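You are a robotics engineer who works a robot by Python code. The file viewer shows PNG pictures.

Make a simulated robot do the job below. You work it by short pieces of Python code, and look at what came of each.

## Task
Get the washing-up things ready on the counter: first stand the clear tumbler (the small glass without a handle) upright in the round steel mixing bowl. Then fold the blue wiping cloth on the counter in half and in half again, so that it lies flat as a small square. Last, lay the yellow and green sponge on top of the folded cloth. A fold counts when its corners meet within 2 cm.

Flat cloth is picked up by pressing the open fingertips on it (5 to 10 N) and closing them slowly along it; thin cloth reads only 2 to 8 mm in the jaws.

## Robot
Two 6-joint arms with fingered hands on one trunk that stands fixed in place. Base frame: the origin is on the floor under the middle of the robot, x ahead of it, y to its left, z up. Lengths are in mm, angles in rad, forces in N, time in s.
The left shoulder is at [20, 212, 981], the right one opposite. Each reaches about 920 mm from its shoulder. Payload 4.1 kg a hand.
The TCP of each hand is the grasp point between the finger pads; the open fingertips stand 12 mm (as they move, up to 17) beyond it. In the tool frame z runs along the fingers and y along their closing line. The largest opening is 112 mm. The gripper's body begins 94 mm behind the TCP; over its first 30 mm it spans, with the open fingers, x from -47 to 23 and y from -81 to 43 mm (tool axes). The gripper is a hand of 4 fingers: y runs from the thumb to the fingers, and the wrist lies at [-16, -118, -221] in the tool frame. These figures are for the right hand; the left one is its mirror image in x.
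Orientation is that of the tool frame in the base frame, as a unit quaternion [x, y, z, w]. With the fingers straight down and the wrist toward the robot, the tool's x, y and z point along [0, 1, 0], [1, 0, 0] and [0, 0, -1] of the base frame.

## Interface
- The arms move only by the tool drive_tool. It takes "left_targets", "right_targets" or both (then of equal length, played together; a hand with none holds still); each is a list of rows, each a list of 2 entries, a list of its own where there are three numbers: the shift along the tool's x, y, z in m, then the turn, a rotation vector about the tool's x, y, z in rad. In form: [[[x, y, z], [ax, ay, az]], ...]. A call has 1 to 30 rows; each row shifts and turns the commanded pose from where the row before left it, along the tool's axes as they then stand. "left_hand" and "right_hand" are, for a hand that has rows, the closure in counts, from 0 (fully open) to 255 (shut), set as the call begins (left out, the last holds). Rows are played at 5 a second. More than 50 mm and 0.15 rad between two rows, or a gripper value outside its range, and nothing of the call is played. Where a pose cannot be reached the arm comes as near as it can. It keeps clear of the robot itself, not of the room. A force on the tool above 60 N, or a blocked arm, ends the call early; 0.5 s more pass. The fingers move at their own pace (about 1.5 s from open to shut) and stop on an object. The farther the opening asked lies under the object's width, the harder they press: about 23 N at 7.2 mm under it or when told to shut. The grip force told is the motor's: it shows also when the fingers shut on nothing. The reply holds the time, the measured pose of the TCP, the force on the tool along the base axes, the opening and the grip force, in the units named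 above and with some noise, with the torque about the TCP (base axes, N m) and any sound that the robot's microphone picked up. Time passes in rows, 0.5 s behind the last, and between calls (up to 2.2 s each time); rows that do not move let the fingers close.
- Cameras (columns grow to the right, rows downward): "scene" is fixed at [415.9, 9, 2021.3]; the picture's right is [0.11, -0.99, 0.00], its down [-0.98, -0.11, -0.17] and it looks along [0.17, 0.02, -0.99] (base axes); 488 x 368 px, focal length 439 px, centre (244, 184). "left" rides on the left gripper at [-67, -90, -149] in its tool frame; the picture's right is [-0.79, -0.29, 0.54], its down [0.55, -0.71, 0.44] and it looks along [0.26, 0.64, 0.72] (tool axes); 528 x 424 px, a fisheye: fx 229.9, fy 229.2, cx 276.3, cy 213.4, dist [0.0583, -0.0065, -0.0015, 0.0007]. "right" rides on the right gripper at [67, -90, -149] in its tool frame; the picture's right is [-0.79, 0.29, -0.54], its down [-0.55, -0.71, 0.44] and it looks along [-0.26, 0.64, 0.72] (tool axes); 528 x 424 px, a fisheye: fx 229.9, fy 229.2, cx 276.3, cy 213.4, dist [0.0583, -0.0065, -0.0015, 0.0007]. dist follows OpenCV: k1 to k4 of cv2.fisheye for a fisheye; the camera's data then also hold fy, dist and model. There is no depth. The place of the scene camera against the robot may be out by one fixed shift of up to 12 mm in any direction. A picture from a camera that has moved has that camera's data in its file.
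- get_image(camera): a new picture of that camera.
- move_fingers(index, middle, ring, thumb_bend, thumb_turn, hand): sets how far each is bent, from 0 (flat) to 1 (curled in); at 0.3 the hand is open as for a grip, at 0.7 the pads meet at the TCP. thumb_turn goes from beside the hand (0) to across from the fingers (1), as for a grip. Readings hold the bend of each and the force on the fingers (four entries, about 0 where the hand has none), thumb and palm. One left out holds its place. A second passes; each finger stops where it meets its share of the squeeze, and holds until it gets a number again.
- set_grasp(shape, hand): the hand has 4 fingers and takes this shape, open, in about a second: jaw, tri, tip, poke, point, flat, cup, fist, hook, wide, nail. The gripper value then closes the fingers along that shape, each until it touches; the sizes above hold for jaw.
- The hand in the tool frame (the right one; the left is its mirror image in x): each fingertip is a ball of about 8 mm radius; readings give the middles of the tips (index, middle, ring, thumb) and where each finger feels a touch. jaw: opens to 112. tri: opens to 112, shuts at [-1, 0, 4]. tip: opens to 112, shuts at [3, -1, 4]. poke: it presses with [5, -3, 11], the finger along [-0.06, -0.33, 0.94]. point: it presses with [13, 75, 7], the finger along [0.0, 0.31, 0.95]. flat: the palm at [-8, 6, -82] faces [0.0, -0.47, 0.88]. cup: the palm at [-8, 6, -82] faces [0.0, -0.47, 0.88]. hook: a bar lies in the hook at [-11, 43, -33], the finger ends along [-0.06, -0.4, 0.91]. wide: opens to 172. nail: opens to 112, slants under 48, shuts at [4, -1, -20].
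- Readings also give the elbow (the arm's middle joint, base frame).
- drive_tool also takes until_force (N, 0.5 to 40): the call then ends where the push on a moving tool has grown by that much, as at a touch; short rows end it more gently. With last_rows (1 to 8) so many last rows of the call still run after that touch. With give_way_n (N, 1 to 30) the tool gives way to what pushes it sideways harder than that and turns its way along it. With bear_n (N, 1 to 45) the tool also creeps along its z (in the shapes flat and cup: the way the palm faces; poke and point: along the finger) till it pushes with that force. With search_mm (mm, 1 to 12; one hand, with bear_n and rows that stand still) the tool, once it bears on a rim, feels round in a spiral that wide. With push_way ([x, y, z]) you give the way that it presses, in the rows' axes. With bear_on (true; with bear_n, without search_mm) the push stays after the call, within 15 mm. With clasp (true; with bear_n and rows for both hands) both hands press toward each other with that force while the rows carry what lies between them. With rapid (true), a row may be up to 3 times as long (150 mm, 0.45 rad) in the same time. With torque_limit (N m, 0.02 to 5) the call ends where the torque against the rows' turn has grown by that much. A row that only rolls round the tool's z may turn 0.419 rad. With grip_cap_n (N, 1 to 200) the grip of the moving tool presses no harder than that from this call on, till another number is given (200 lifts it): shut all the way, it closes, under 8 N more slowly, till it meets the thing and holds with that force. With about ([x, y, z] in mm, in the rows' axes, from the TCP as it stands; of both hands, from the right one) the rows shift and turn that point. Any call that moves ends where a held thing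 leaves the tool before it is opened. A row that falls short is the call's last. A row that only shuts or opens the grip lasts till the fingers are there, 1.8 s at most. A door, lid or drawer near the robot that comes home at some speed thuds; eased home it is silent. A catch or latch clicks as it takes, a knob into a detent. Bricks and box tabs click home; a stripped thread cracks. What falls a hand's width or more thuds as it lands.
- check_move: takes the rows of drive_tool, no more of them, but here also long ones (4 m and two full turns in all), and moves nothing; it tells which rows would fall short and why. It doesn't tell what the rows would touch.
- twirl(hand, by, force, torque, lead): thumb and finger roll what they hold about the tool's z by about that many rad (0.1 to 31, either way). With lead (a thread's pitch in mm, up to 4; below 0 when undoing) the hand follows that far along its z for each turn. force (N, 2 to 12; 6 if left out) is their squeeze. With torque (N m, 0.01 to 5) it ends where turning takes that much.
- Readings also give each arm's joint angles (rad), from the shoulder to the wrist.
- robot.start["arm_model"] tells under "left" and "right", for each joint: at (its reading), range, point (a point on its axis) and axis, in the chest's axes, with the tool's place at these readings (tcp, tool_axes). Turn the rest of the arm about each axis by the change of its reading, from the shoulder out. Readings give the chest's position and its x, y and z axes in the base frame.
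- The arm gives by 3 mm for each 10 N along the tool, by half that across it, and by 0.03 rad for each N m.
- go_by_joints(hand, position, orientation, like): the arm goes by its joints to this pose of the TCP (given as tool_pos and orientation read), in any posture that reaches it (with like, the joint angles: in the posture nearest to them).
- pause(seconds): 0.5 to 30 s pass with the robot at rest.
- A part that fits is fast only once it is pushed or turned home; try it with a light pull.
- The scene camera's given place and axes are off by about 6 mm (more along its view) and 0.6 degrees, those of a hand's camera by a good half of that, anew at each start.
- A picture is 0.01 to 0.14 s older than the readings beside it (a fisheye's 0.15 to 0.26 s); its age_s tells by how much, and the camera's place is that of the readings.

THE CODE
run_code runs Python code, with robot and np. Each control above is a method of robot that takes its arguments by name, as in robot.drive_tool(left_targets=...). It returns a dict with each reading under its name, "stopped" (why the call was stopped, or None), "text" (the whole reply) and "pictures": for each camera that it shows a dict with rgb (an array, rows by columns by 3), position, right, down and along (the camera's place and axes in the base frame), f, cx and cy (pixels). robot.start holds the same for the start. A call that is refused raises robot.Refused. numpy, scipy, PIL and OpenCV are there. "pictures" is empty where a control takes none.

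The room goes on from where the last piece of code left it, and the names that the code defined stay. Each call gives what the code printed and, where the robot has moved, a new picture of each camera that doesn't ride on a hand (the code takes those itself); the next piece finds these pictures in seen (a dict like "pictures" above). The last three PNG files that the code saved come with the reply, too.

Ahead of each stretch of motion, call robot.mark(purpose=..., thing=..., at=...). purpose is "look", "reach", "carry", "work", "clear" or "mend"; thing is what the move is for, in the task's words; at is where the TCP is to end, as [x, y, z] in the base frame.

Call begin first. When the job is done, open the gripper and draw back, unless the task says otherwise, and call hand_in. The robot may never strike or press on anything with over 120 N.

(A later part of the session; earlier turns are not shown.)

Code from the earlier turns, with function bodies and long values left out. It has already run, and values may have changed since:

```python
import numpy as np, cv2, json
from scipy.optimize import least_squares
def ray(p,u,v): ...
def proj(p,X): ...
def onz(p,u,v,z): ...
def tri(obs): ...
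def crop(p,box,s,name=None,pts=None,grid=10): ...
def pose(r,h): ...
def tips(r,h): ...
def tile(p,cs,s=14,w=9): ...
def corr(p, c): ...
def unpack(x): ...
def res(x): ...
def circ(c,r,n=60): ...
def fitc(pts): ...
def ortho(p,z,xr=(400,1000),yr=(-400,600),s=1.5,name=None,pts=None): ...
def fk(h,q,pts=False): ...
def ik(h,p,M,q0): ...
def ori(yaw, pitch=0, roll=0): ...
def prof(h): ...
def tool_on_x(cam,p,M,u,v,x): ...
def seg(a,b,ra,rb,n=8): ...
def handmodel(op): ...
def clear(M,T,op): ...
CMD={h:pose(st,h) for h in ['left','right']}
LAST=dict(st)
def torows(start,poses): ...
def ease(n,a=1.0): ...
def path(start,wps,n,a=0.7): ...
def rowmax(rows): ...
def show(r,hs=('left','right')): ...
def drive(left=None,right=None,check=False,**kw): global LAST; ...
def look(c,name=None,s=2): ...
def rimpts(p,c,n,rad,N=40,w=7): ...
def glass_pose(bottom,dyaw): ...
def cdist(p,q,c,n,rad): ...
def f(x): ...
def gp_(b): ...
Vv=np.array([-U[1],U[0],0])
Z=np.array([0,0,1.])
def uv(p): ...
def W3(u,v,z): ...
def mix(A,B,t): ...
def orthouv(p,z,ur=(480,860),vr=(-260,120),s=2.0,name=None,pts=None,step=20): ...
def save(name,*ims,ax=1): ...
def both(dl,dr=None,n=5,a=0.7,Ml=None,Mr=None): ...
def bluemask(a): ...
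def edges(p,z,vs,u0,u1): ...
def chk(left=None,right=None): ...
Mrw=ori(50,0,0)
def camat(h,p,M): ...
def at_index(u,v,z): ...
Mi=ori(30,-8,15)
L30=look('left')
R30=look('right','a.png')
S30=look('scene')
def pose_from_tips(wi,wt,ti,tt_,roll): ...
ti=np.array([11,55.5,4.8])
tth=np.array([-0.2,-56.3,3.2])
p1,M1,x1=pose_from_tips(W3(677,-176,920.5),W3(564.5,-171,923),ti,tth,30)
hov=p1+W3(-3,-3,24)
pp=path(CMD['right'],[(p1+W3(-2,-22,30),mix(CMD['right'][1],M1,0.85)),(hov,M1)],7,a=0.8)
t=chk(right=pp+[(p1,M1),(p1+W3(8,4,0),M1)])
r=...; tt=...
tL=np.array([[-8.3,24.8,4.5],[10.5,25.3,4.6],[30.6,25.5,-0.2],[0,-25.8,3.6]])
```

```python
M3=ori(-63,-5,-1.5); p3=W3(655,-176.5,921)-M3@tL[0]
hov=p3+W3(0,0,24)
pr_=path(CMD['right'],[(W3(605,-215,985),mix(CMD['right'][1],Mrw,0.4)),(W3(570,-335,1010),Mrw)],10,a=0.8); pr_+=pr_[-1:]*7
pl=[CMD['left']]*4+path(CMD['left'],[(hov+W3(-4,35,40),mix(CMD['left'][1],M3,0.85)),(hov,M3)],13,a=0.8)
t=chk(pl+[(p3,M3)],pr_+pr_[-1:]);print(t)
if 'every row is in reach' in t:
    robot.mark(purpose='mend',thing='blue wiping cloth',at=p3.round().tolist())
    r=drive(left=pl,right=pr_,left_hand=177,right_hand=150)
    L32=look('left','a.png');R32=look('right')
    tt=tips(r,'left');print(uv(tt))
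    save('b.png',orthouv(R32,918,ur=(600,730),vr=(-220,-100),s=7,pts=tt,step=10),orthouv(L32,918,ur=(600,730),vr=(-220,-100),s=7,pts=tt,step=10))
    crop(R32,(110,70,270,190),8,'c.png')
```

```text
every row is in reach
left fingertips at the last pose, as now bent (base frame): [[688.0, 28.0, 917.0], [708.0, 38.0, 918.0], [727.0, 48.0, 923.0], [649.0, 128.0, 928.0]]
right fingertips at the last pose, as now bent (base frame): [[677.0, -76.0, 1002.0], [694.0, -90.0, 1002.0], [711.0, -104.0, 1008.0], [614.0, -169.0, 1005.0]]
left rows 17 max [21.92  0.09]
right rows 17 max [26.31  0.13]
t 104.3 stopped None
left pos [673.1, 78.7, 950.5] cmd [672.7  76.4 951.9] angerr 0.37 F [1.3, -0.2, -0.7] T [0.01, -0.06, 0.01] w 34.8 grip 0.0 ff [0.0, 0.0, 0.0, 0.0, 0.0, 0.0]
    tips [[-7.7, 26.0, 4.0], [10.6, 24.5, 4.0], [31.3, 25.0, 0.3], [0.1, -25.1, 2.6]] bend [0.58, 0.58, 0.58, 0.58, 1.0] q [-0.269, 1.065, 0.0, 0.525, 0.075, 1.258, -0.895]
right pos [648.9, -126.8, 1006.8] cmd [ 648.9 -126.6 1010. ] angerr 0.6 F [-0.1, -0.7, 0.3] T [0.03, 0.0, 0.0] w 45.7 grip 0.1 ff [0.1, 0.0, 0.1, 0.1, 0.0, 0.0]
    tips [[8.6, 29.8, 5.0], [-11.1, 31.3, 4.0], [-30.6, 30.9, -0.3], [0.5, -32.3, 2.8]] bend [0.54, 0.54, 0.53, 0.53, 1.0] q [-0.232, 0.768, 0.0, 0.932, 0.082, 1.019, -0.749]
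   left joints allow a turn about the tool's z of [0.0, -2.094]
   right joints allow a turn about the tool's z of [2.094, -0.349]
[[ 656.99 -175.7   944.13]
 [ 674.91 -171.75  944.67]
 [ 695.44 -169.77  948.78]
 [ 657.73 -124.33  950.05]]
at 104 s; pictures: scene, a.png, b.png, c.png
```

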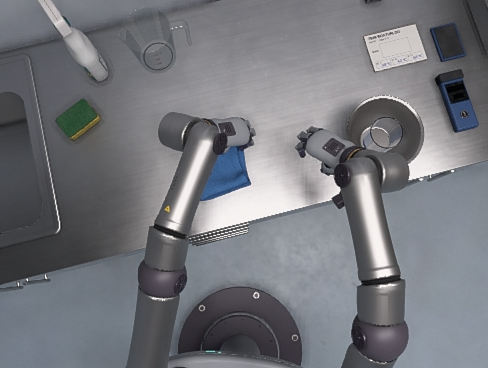

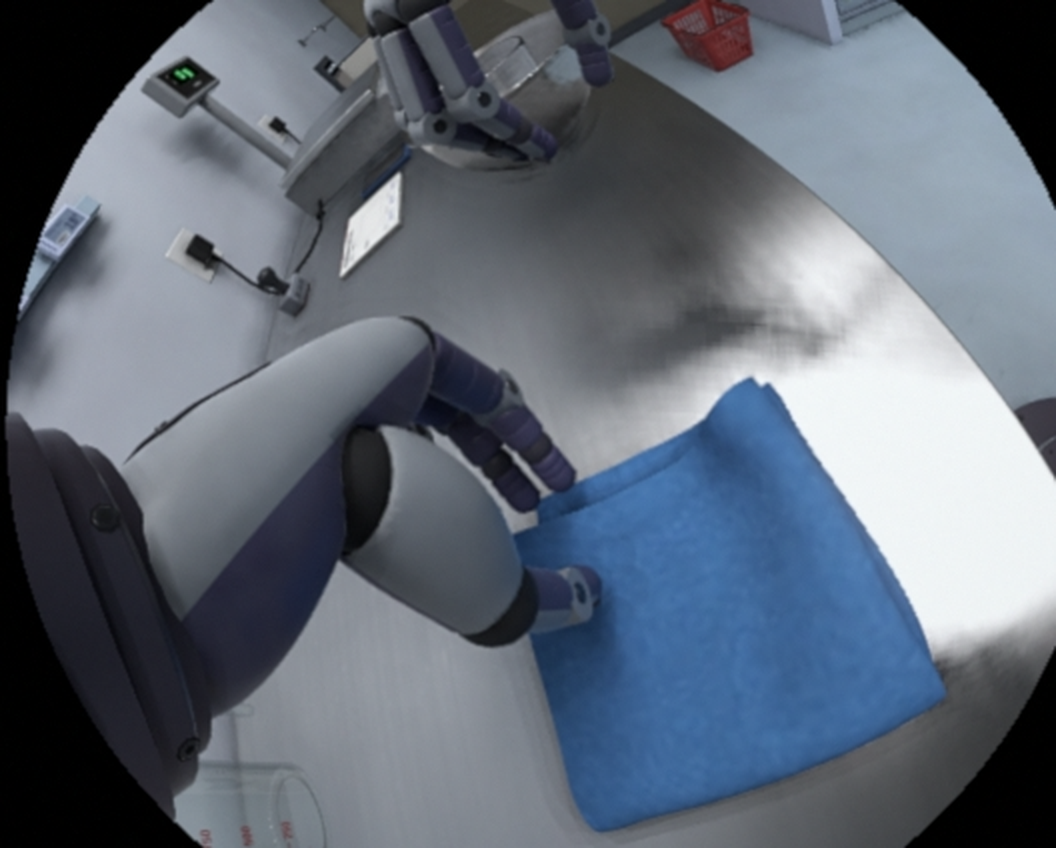

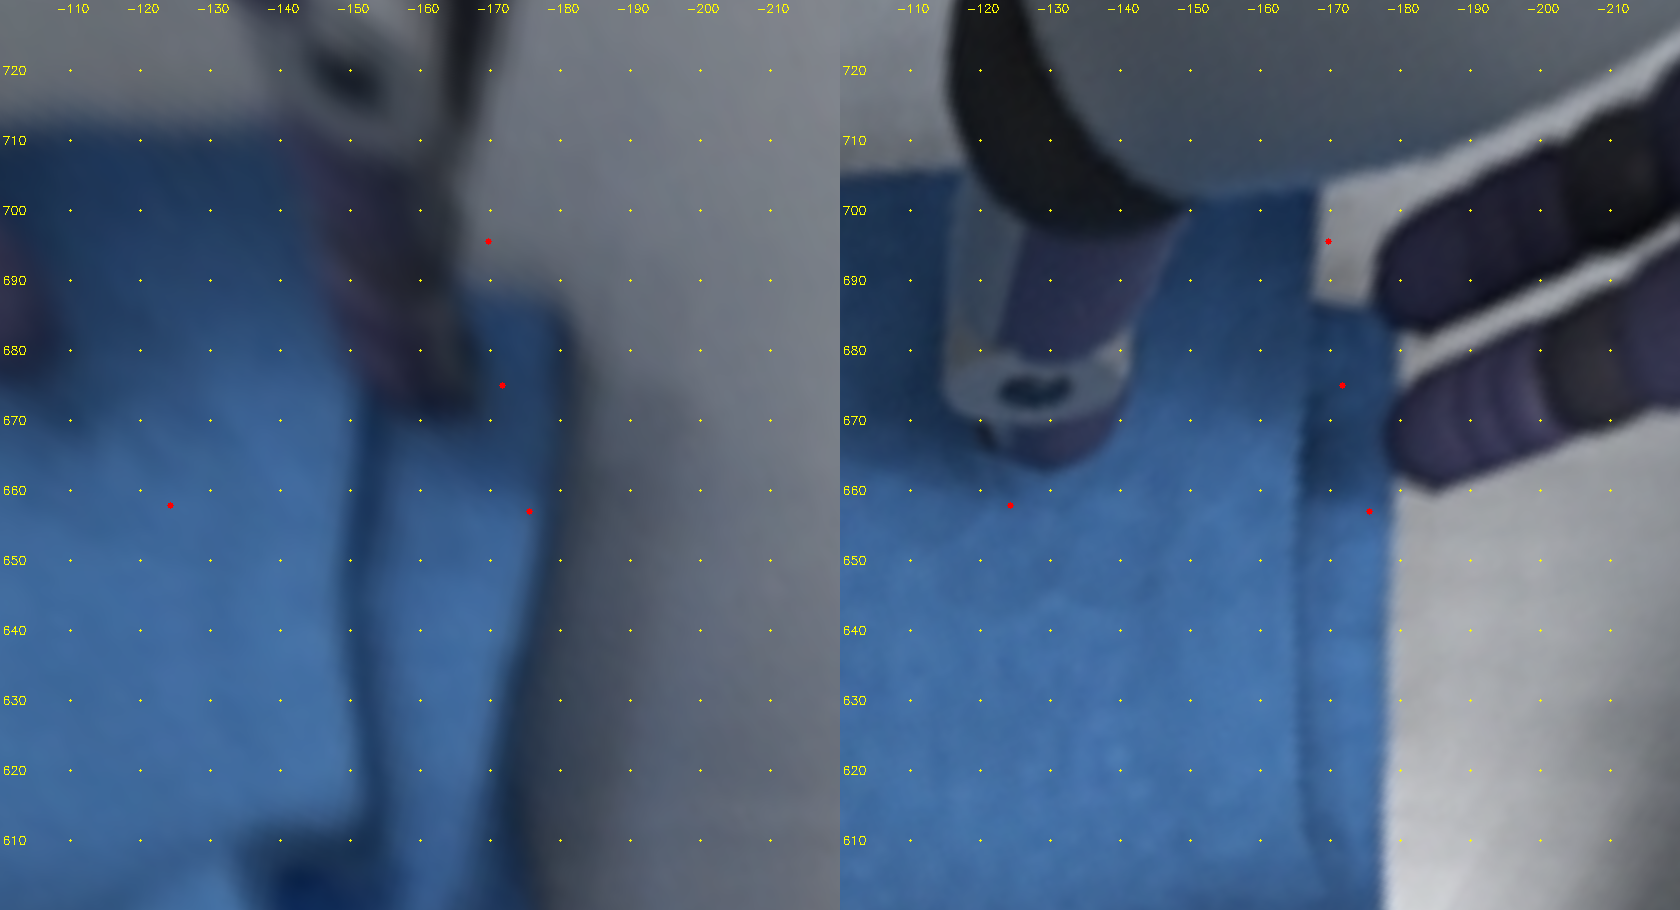

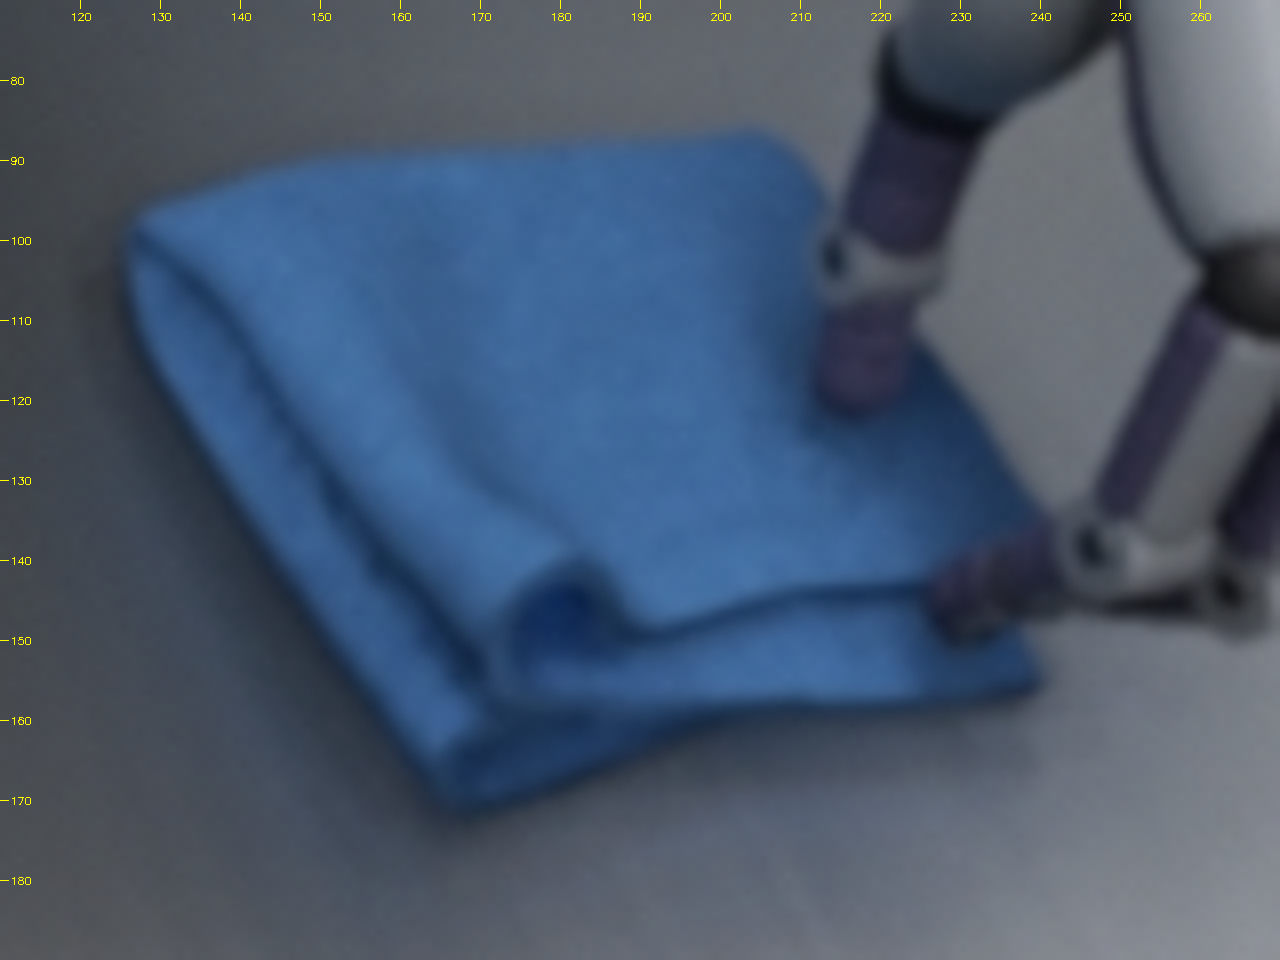

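```python
print(CMD['left'][0], uv(CMD['left'][0]), uv(p3), p3)
L=look('left','L.png'); R=look('right','R.png'); S=look('scene','S.png')
```

```text
[672.7   76.45 951.86] [ 659.89 -151.34  951.86] [ 659.89 -151.34  927.86] [672.7   76.45 927.86]
at 104 s; pictures: L.png, R.png, S.png
```

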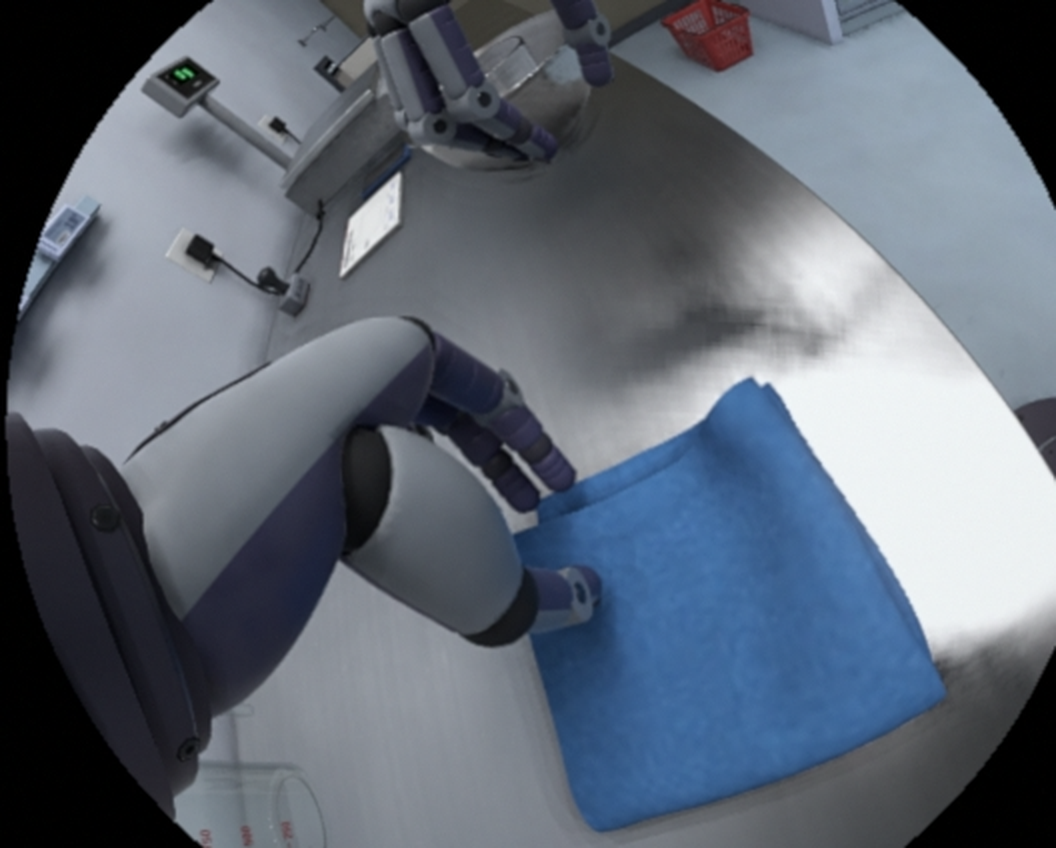

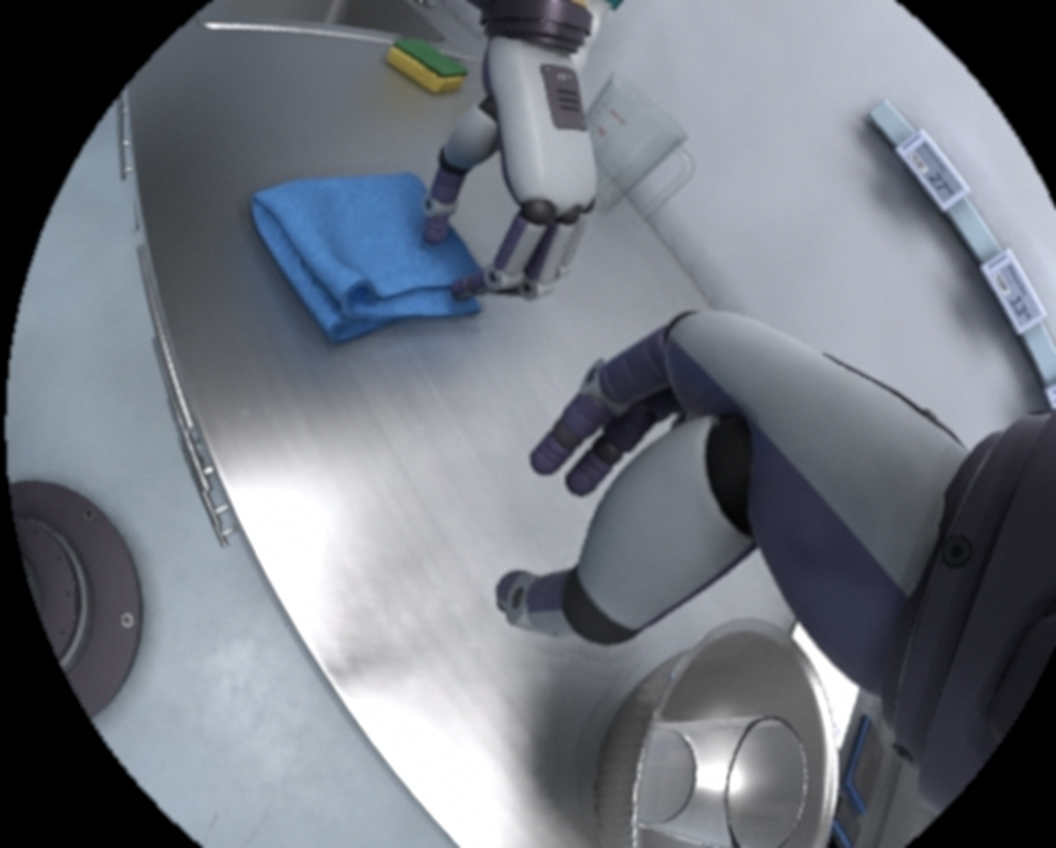

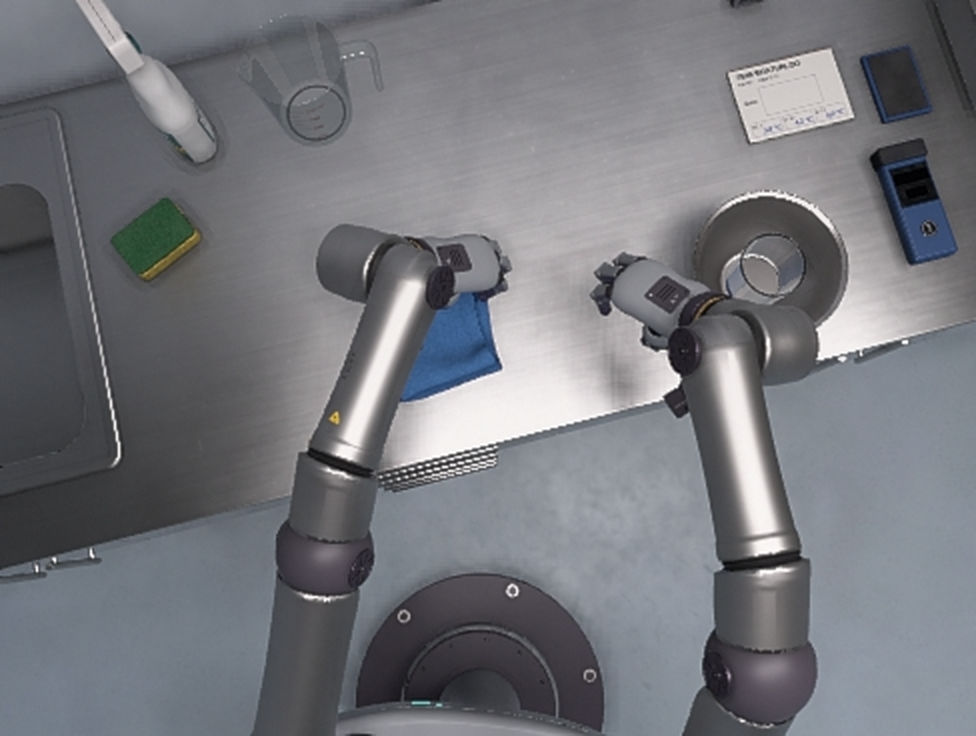

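```python
a=crop(R,(110,70,270,190),8,'Rc.png')
print(LAST['text'])
print(np.round(uv(tips(LAST,'left')),1))
b=crop(L,(240,170,490,424),4,'Lc.png')
```

```text
t: 104.3
left_tool_pos: [673.1, 78.7, 950.5]
left_orientation: [0.971, 0.235, 0.001, -0.044]
left_wrist_force: [1.3, -0.2, -0.7]
left_ft_torque: [0.01, -0.06, 0.01]
left_gripper_width: 34.8
left_finger_force: 0.0
left_shape: jaw
left_bend: [0.58, 0.58, 0.58, 0.58, 1.0]
left_finger forces: [0.0, 0.0, 0.0, 0.0, 0.0, 0.0]
left_fingertips: [[-7.7, 26.0, 4.0], [10.6, 24.5, 4.0], [31.3, 25.0, 0.3], [0.1, -25.1, 2.6]]
left_joint angles: [-0.269, 1.065, 0.0, 0.525, 0.075, 1.258, -0.895]
left_elbow: [351.8, 178.8, 1152.1]
right_tool_pos: [648.9, -126.8, 1006.8]
right_orientation: [0.337, 0.941, 0.001, 0.0]
right_wrist_force: [-0.1, -0.7, 0.3]
right_ft_torque: [0.03, 0.0, 0.0]
right_gripper_width: 45.7
right_finger_force: 0.1
right_shape: jaw
right_bend: [0.54, 0.54, 0.53, 0.53, 1.0]
right_finger forces: [0.1, 0.0, 0.1, 0.1, 0.0, 0.0]
right_fingertips: [[8.6, 29.8, 5.0], [-11.1, 31.3, 4.0], [-30.6, 30.9, -0.3], [0.5, -32.3, 2.8]]
right_joint angles: [-0.232, 0.768, 0.0, 0.932, 0.082, 1.019, -0.749]
right_elbow: [296.8, -230.4, 1233.9]
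left joints allow a turn about the tool's z of: [0.0, -2.094]
right joints allow a turn about the tool's z of: [2.094, -0.349]
chest position: [-0.0, 0.3, 980.7]
chest axes: [[1.0, 0.0, 0.0], [0.0, 1.0, 0.0], [0.0, 0.0, 1.0]]
[[ 657.  -175.7  944.1]
 [ 674.9 -171.7  944.7]
 [ 695.4 -169.8  948.8]
 [ 657.7 -124.3  950. ]]
at 104 s; pictures: Rc.png, Lc.png
```

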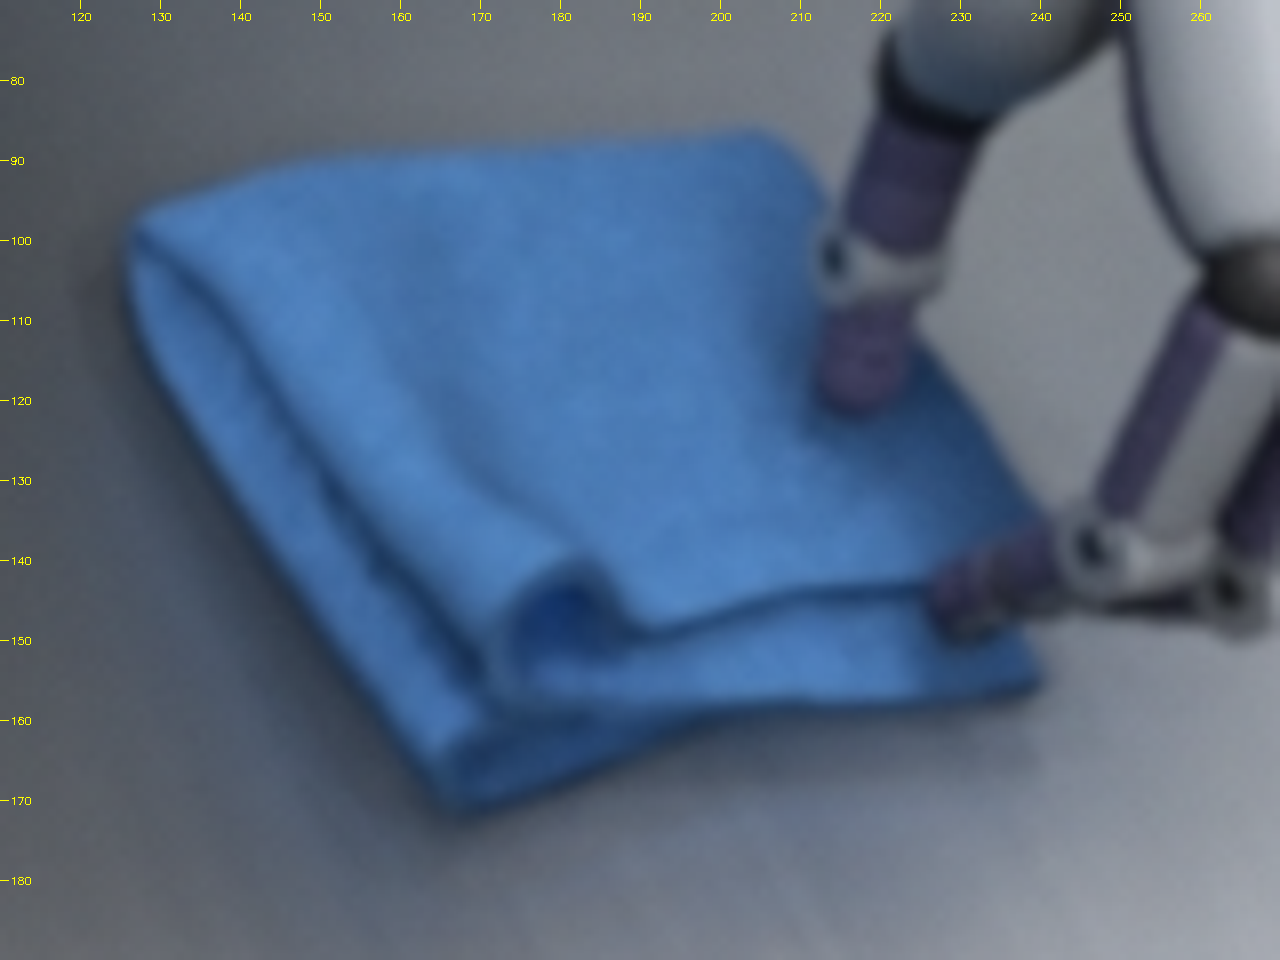

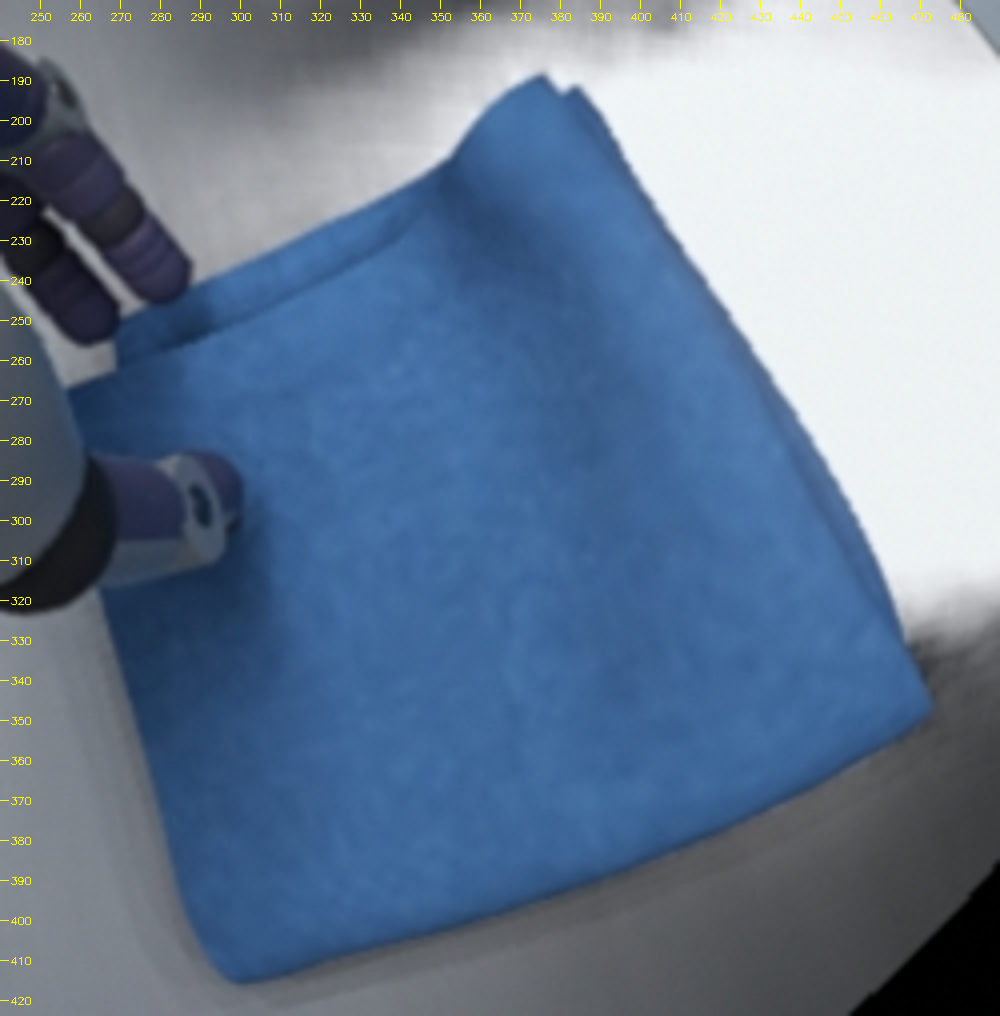

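```python
robot.mark(purpose='mend',thing='blue wiping cloth',at=[float(x) for x in p3])
r=drive(left=path(CMD['left'],[(p3+0.7*Vv+0.5*Z,M3)],4))
print(np.round(uv(tips(r,'left')),1), r['left_finger forces'])
R=look('right'); a=crop(R,(110,70,270,190),8,'Rc.png')
```

```text
left rows 4 max [7.58 0.  ]
t 105.5 stopped None
left pos [673.3, 79.7, 930.4] cmd [672.5  77.1 928.4] angerr 0.24 F [0.3, -0.8, 5.8] T [0.12, 0.04, 0.0] w 35.4 grip 0.0 ff [0.0, 0.1, 0.0, 0.0, 0.1, 0.0]
    tips [[-7.7, 26.0, 4.0], [10.6, 24.5, 4.0], [31.3, 25.0, 0.3], [0.5, -24.9, 3.1]] bend [0.58, 0.58, 0.58, 0.57, 1.0] q [-0.258, 1.044, 0.0, 0.641, 0.079, 1.164, -0.916]
   left joints allow a turn about the tool's z of [0.0, -0.524]
[[ 657.5 -174.8  924. ]
 [ 675.4 -170.9  924.6]
 [ 695.9 -169.   928.8]
 [ 658.7 -123.5  929.4]] [0.0, 0.1, 0.0, 0.0, 0.1, 0.0]
at 105 s; pictures: scene, Rc.png
```

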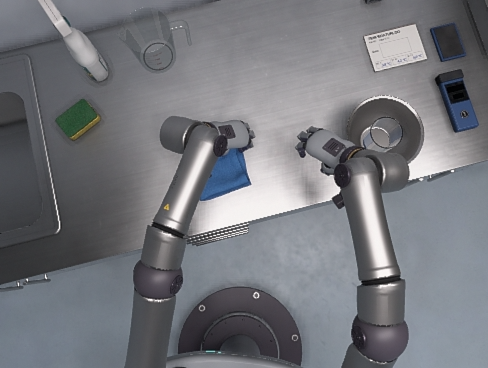

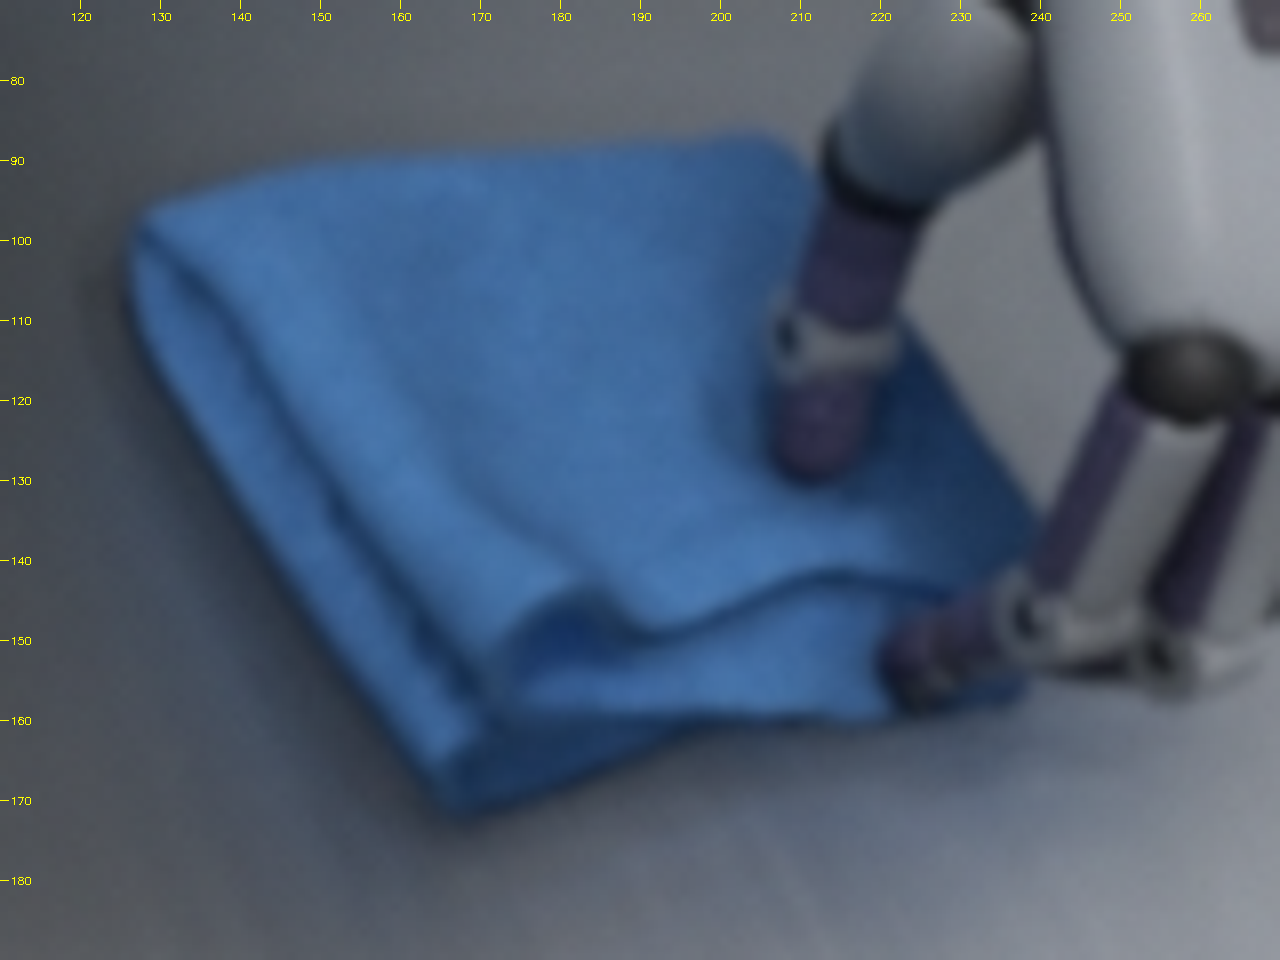

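```python
pc,Mc=CMD['left']
th=pc+Mc@np.array([0.3,-25,3])
M4=ori(-63,-7.3,-1.5)
p4=th-M4@np.array([0.3,-25,3])+0.3*Z
print(uv(p4))
r=drive(left=path(CMD['left'],[(p4,M4)],1))
print(np.round(uv(tips(r,'left')),1))
p5=th-M4@np.array([0.3,-19.5,3])+0.5*Z
r=drive(left=path(CMD['left'],[(p5,M4)],2,0),left_hand=202,grip_cap_n=7)
print(np.round(uv(tips(r,'left')),1))
R=look('right'); a=crop(R,(110,70,270,190),8,'Rc.png'); L=look('left'); b=crop(L,(240,170,420,350),5,'Lc.png')
```

```text
[ 659.9  -150.65  927.65]
left rows 1 max [0.71 0.04]
t 106.2 stopped None
left pos [672.5, 81.3, 929.8] cmd [672.5  77.1 927.6] angerr 0.28 F [-0.6, 0.2, 5.1] T [0.06, 0.01, -0.05] w 35.4 grip 7.2 ff [0.0, 0.0, 0.0, 0.1, 0.0, 0.0]
    tips [[-7.3, 22.9, 4.8], [11.4, 24.0, 4.0], [29.7, 21.5, 0.1], [0.6, -23.6, 1.3]] bend [0.6, 0.58, 0.61, 0.57, 1.0] q [-0.271, 1.073, 0.0, 0.581, 0.037, 1.216, -0.888]
   left joints allow a turn about the tool's z of [0.0, -2.094]
[[ 657.2 -169.5  921.9]
 [ 675.9 -168.2  923.1]
 [ 693.7 -163.9  927.8]
 [ 658.7 -123.3  931.6]]
left rows 2 max [2.76 0.  ]
t 107.4 stopped None
left pos [670.1, 85.3, 929.7] cmd [670.   82.  928.5] angerr 0.35 F [0.2, 0.9, 4.2] T [0.05, 0.03, 0.02] w 25.7 grip 6.8 ff [0.0, 0.0, 0.0, 0.1, 0.0, 0.0]
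    tips [[-8.0, 17.0, 3.2], [10.5, 19.7, 3.0], [30.1, 15.7, -0.3], [-0.2, -16.5, 1.8]] bend [0.64, 0.62, 0.64, 0.62, 1.0] q [-0.265, 1.054, 0.0, 0.618, 0.038, 1.201, -0.895]
   left joints allow a turn about the tool's z of [0.0, -2.269]
[[ 654.8 -159.5  924.1]
 [ 673.5 -159.7  924.5]
 [ 692.3 -153.6  928.8]
 [ 658.  -125.7  930.1]]
at 107 s; pictures: scene, Rc.png, Lc.png
```

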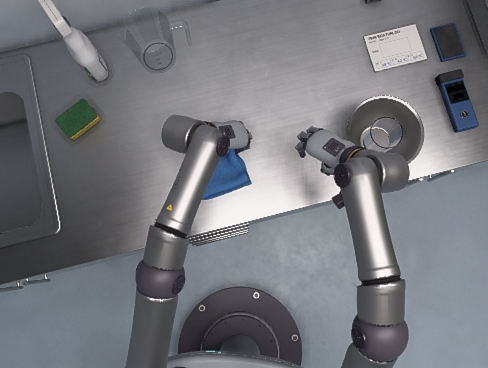

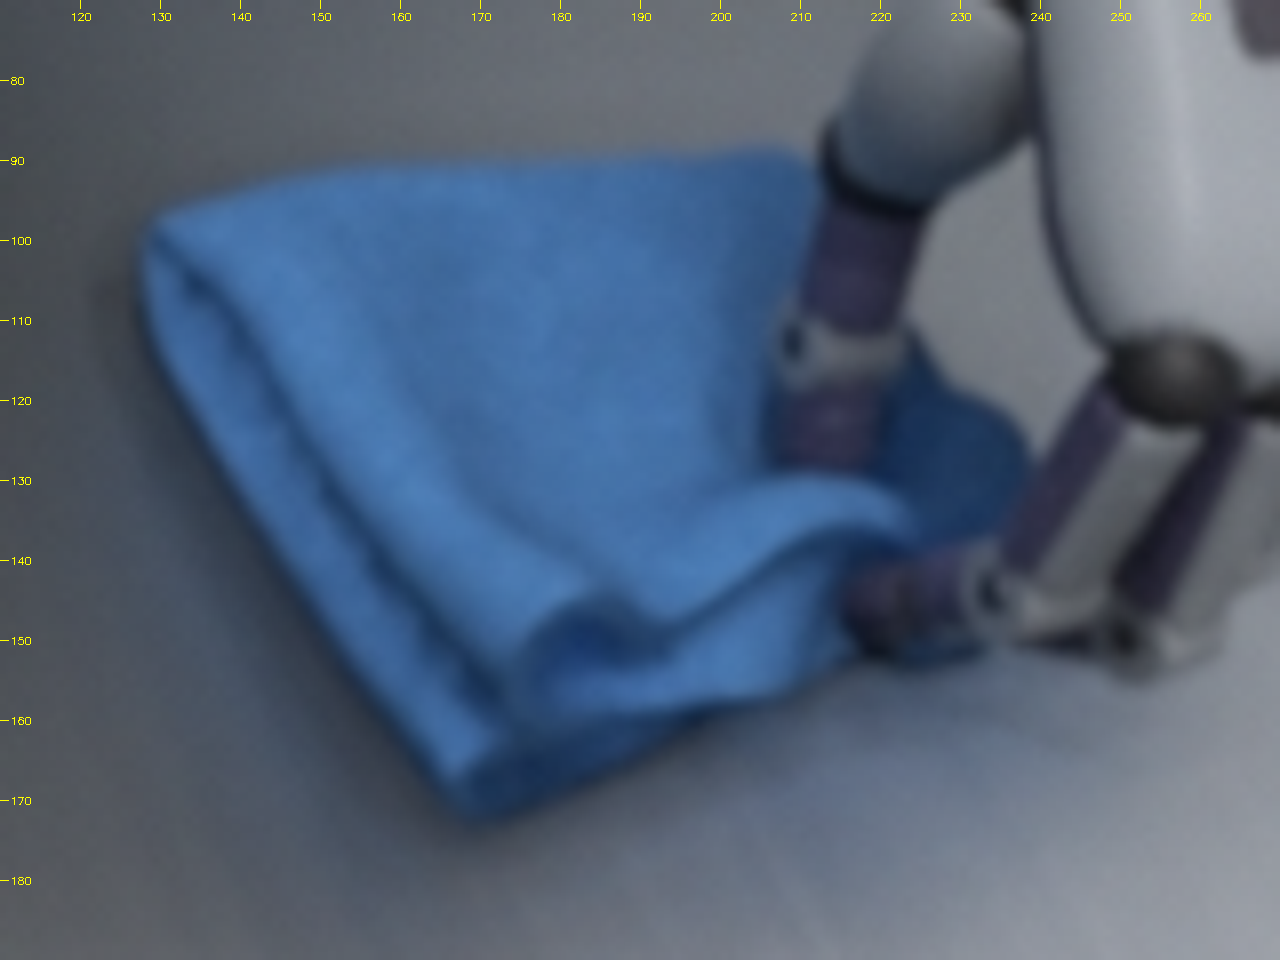

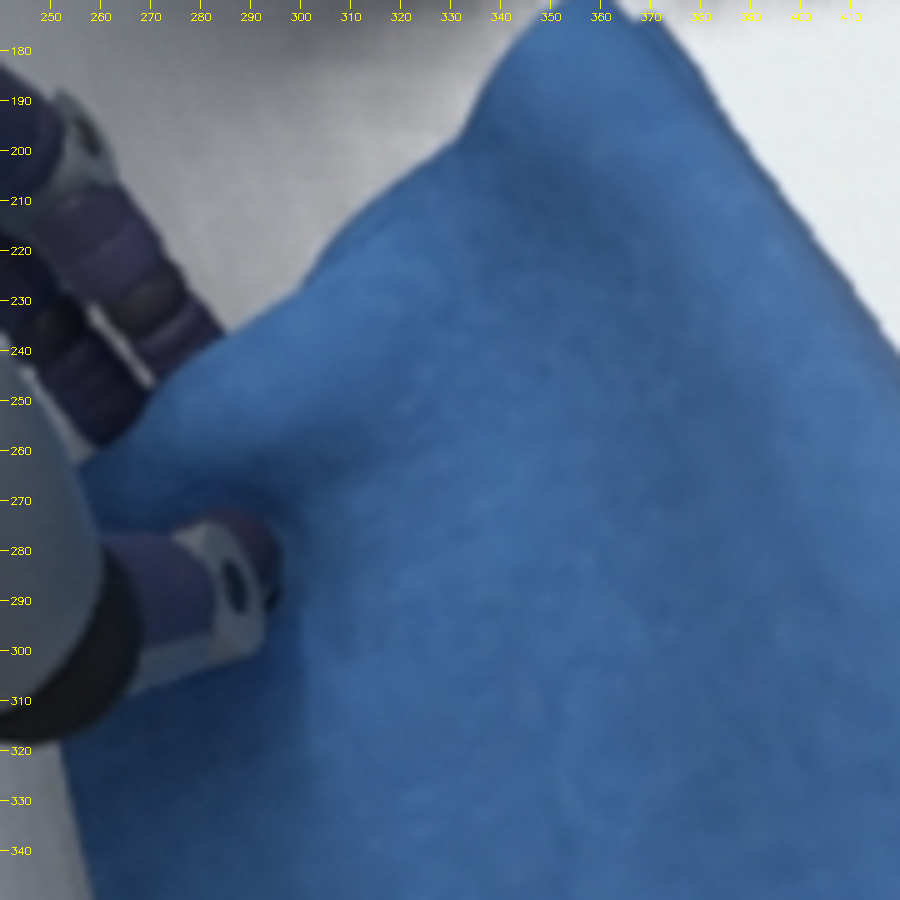

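```python
pc,Mc=CMD['left']
th=pc+Mc@np.array([0.3,-17,2.5])
M5=ori(-63,-2,-1.5)
p6=th-M5@np.array([0.3,-15,2.5])+0.3*Z
print(uv(p6))
r=drive(left=path(CMD['left'],[(p6,M5)],3,0)+[(p6,M5)]*2,left_hand=255,grip_cap_n=7)
print(np.round(uv(tips(r,'left')),1))
R=look('right'); a=crop(R,(110,70,270,190),8,'Rc.png'); L=look('left'); b=crop(L,(240,170,420,350),5,'Lc.png')
```

```text
[ 658.9  -143.16  930.5 ]
left rows 5 max [0.96 0.03]
t 108.6 stopped None
left pos [670.9, 88.8, 931.3] cmd [669.   83.8 930.5] angerr 0.53 F [0.6, 0.4, 3.8] T [0.03, 0.03, -0.03] w 20.6 grip 6.5 ff [0.1, 0.1, 0.0, 0.1, 0.0, 0.0]
    tips [[-6.6, 14.6, 3.5], [11.0, 18.4, 3.9], [30.4, 12.6, 0.3], [-0.5, -13.8, 2.0]] bend [0.66, 0.63, 0.66, 0.64, 1.0] q [-0.236, 0.979, 0.0, 0.763, 0.129, 1.079, -0.963]
   left_mean force [-0.28, 0.0, 4.37]
   right_mean force [0.32, 0.32, 0.36]
   left joints allow a turn about the tool's z of [0.175, -0.524]
[[ 657.9 -154.3  927.1]
 [ 675.9 -155.6  927. ]
 [ 694.2 -147.3  931.4]
 [ 659.9 -125.4  929.8]]
at 109 s; pictures: scene, Rc.png, Lc.png
```

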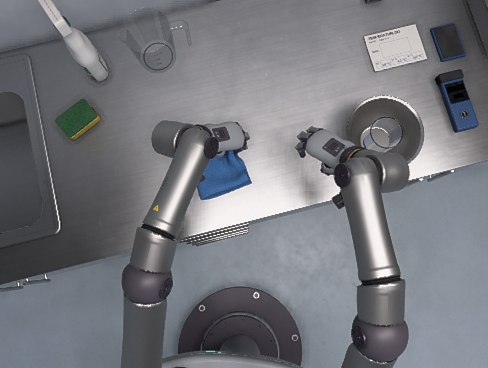

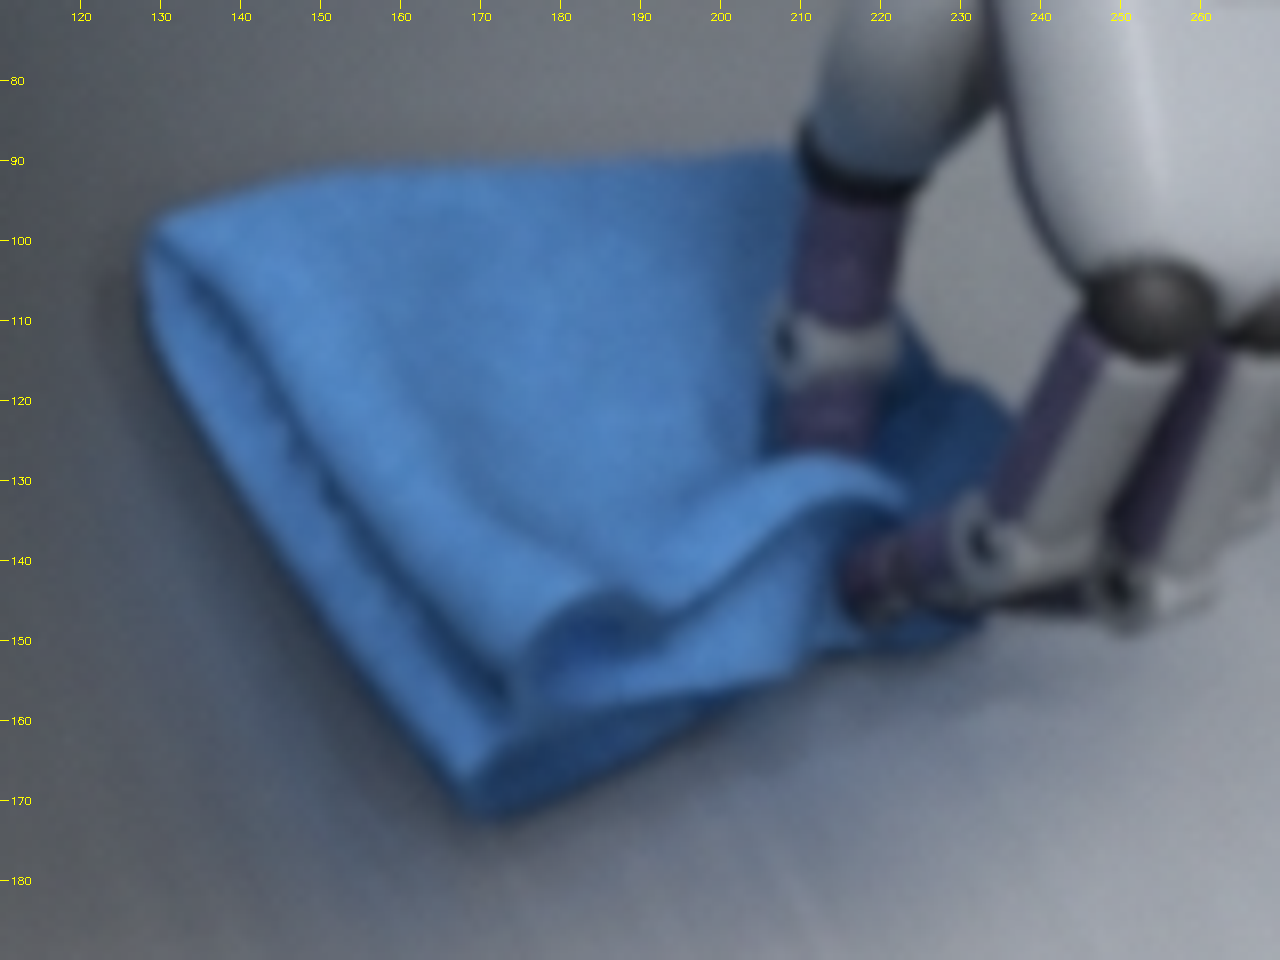

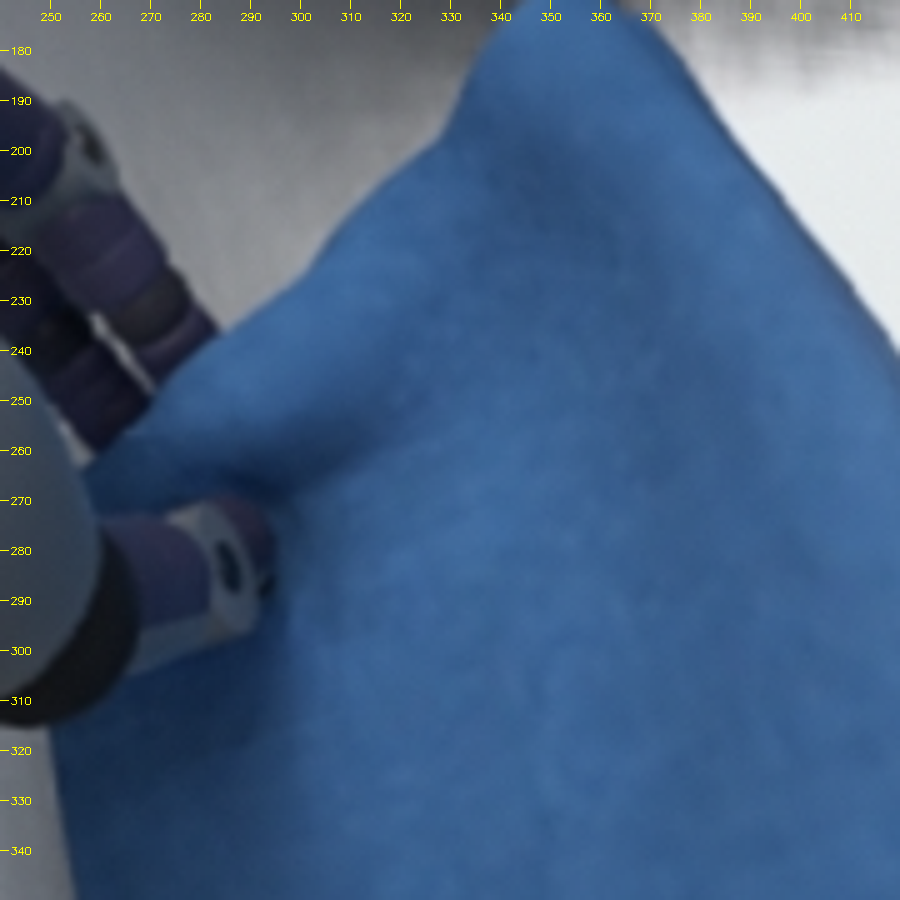

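```python
r=drive(left=[CMD['left']]*2,left_hand=255,grip_cap_n=10)
print(np.round(uv(tips(r,'left')),1))
R=look('right'); a=crop(R,(110,70,270,190),8,'Rc.png'); L=look('left'); b=crop(L,(240,170,420,350),5,'Lc.png')
S=look('scene'); c=orthouv(S,920,(520,740),(-220,0),4,'So.png')
```

```text
left rows 2 max [0. 0.]
t 109.5 stopped None
left pos [670.9, 88.9, 931.5] cmd [669.   83.8 930.5] angerr 0.53 F [-0.9, 1.3, 4.7] T [0.09, 0.03, -0.01] w 16.2 grip 10.2 ff [0.0, 0.0, 0.1, 0.1, 0.1, 0.0]
    tips [[-6.5, 14.0, 4.5], [11.9, 16.8, 4.6], [29.0, 11.7, 0.7], [-0.2, -12.9, 1.7]] bend [0.66, 0.64, 0.67, 0.65, 1.0] q [-0.234, 0.979, 0.0, 0.761, 0.129, 1.079, -0.963]
   left_mean force [-0.34, 0.51, 4.28]
   right_mean force [0.24, -0.25, -0.16]
   left joints allow a turn about the tool's z of [0.175, -0.524]
[[ 658.  -153.6  926.3]
 [ 676.6 -153.8  926.6]
 [ 692.7 -146.5  931.2]
 [ 660.4 -126.2  930.3]]
at 109 s; pictures: scene, Rc.png, Lc.png, So.png
```

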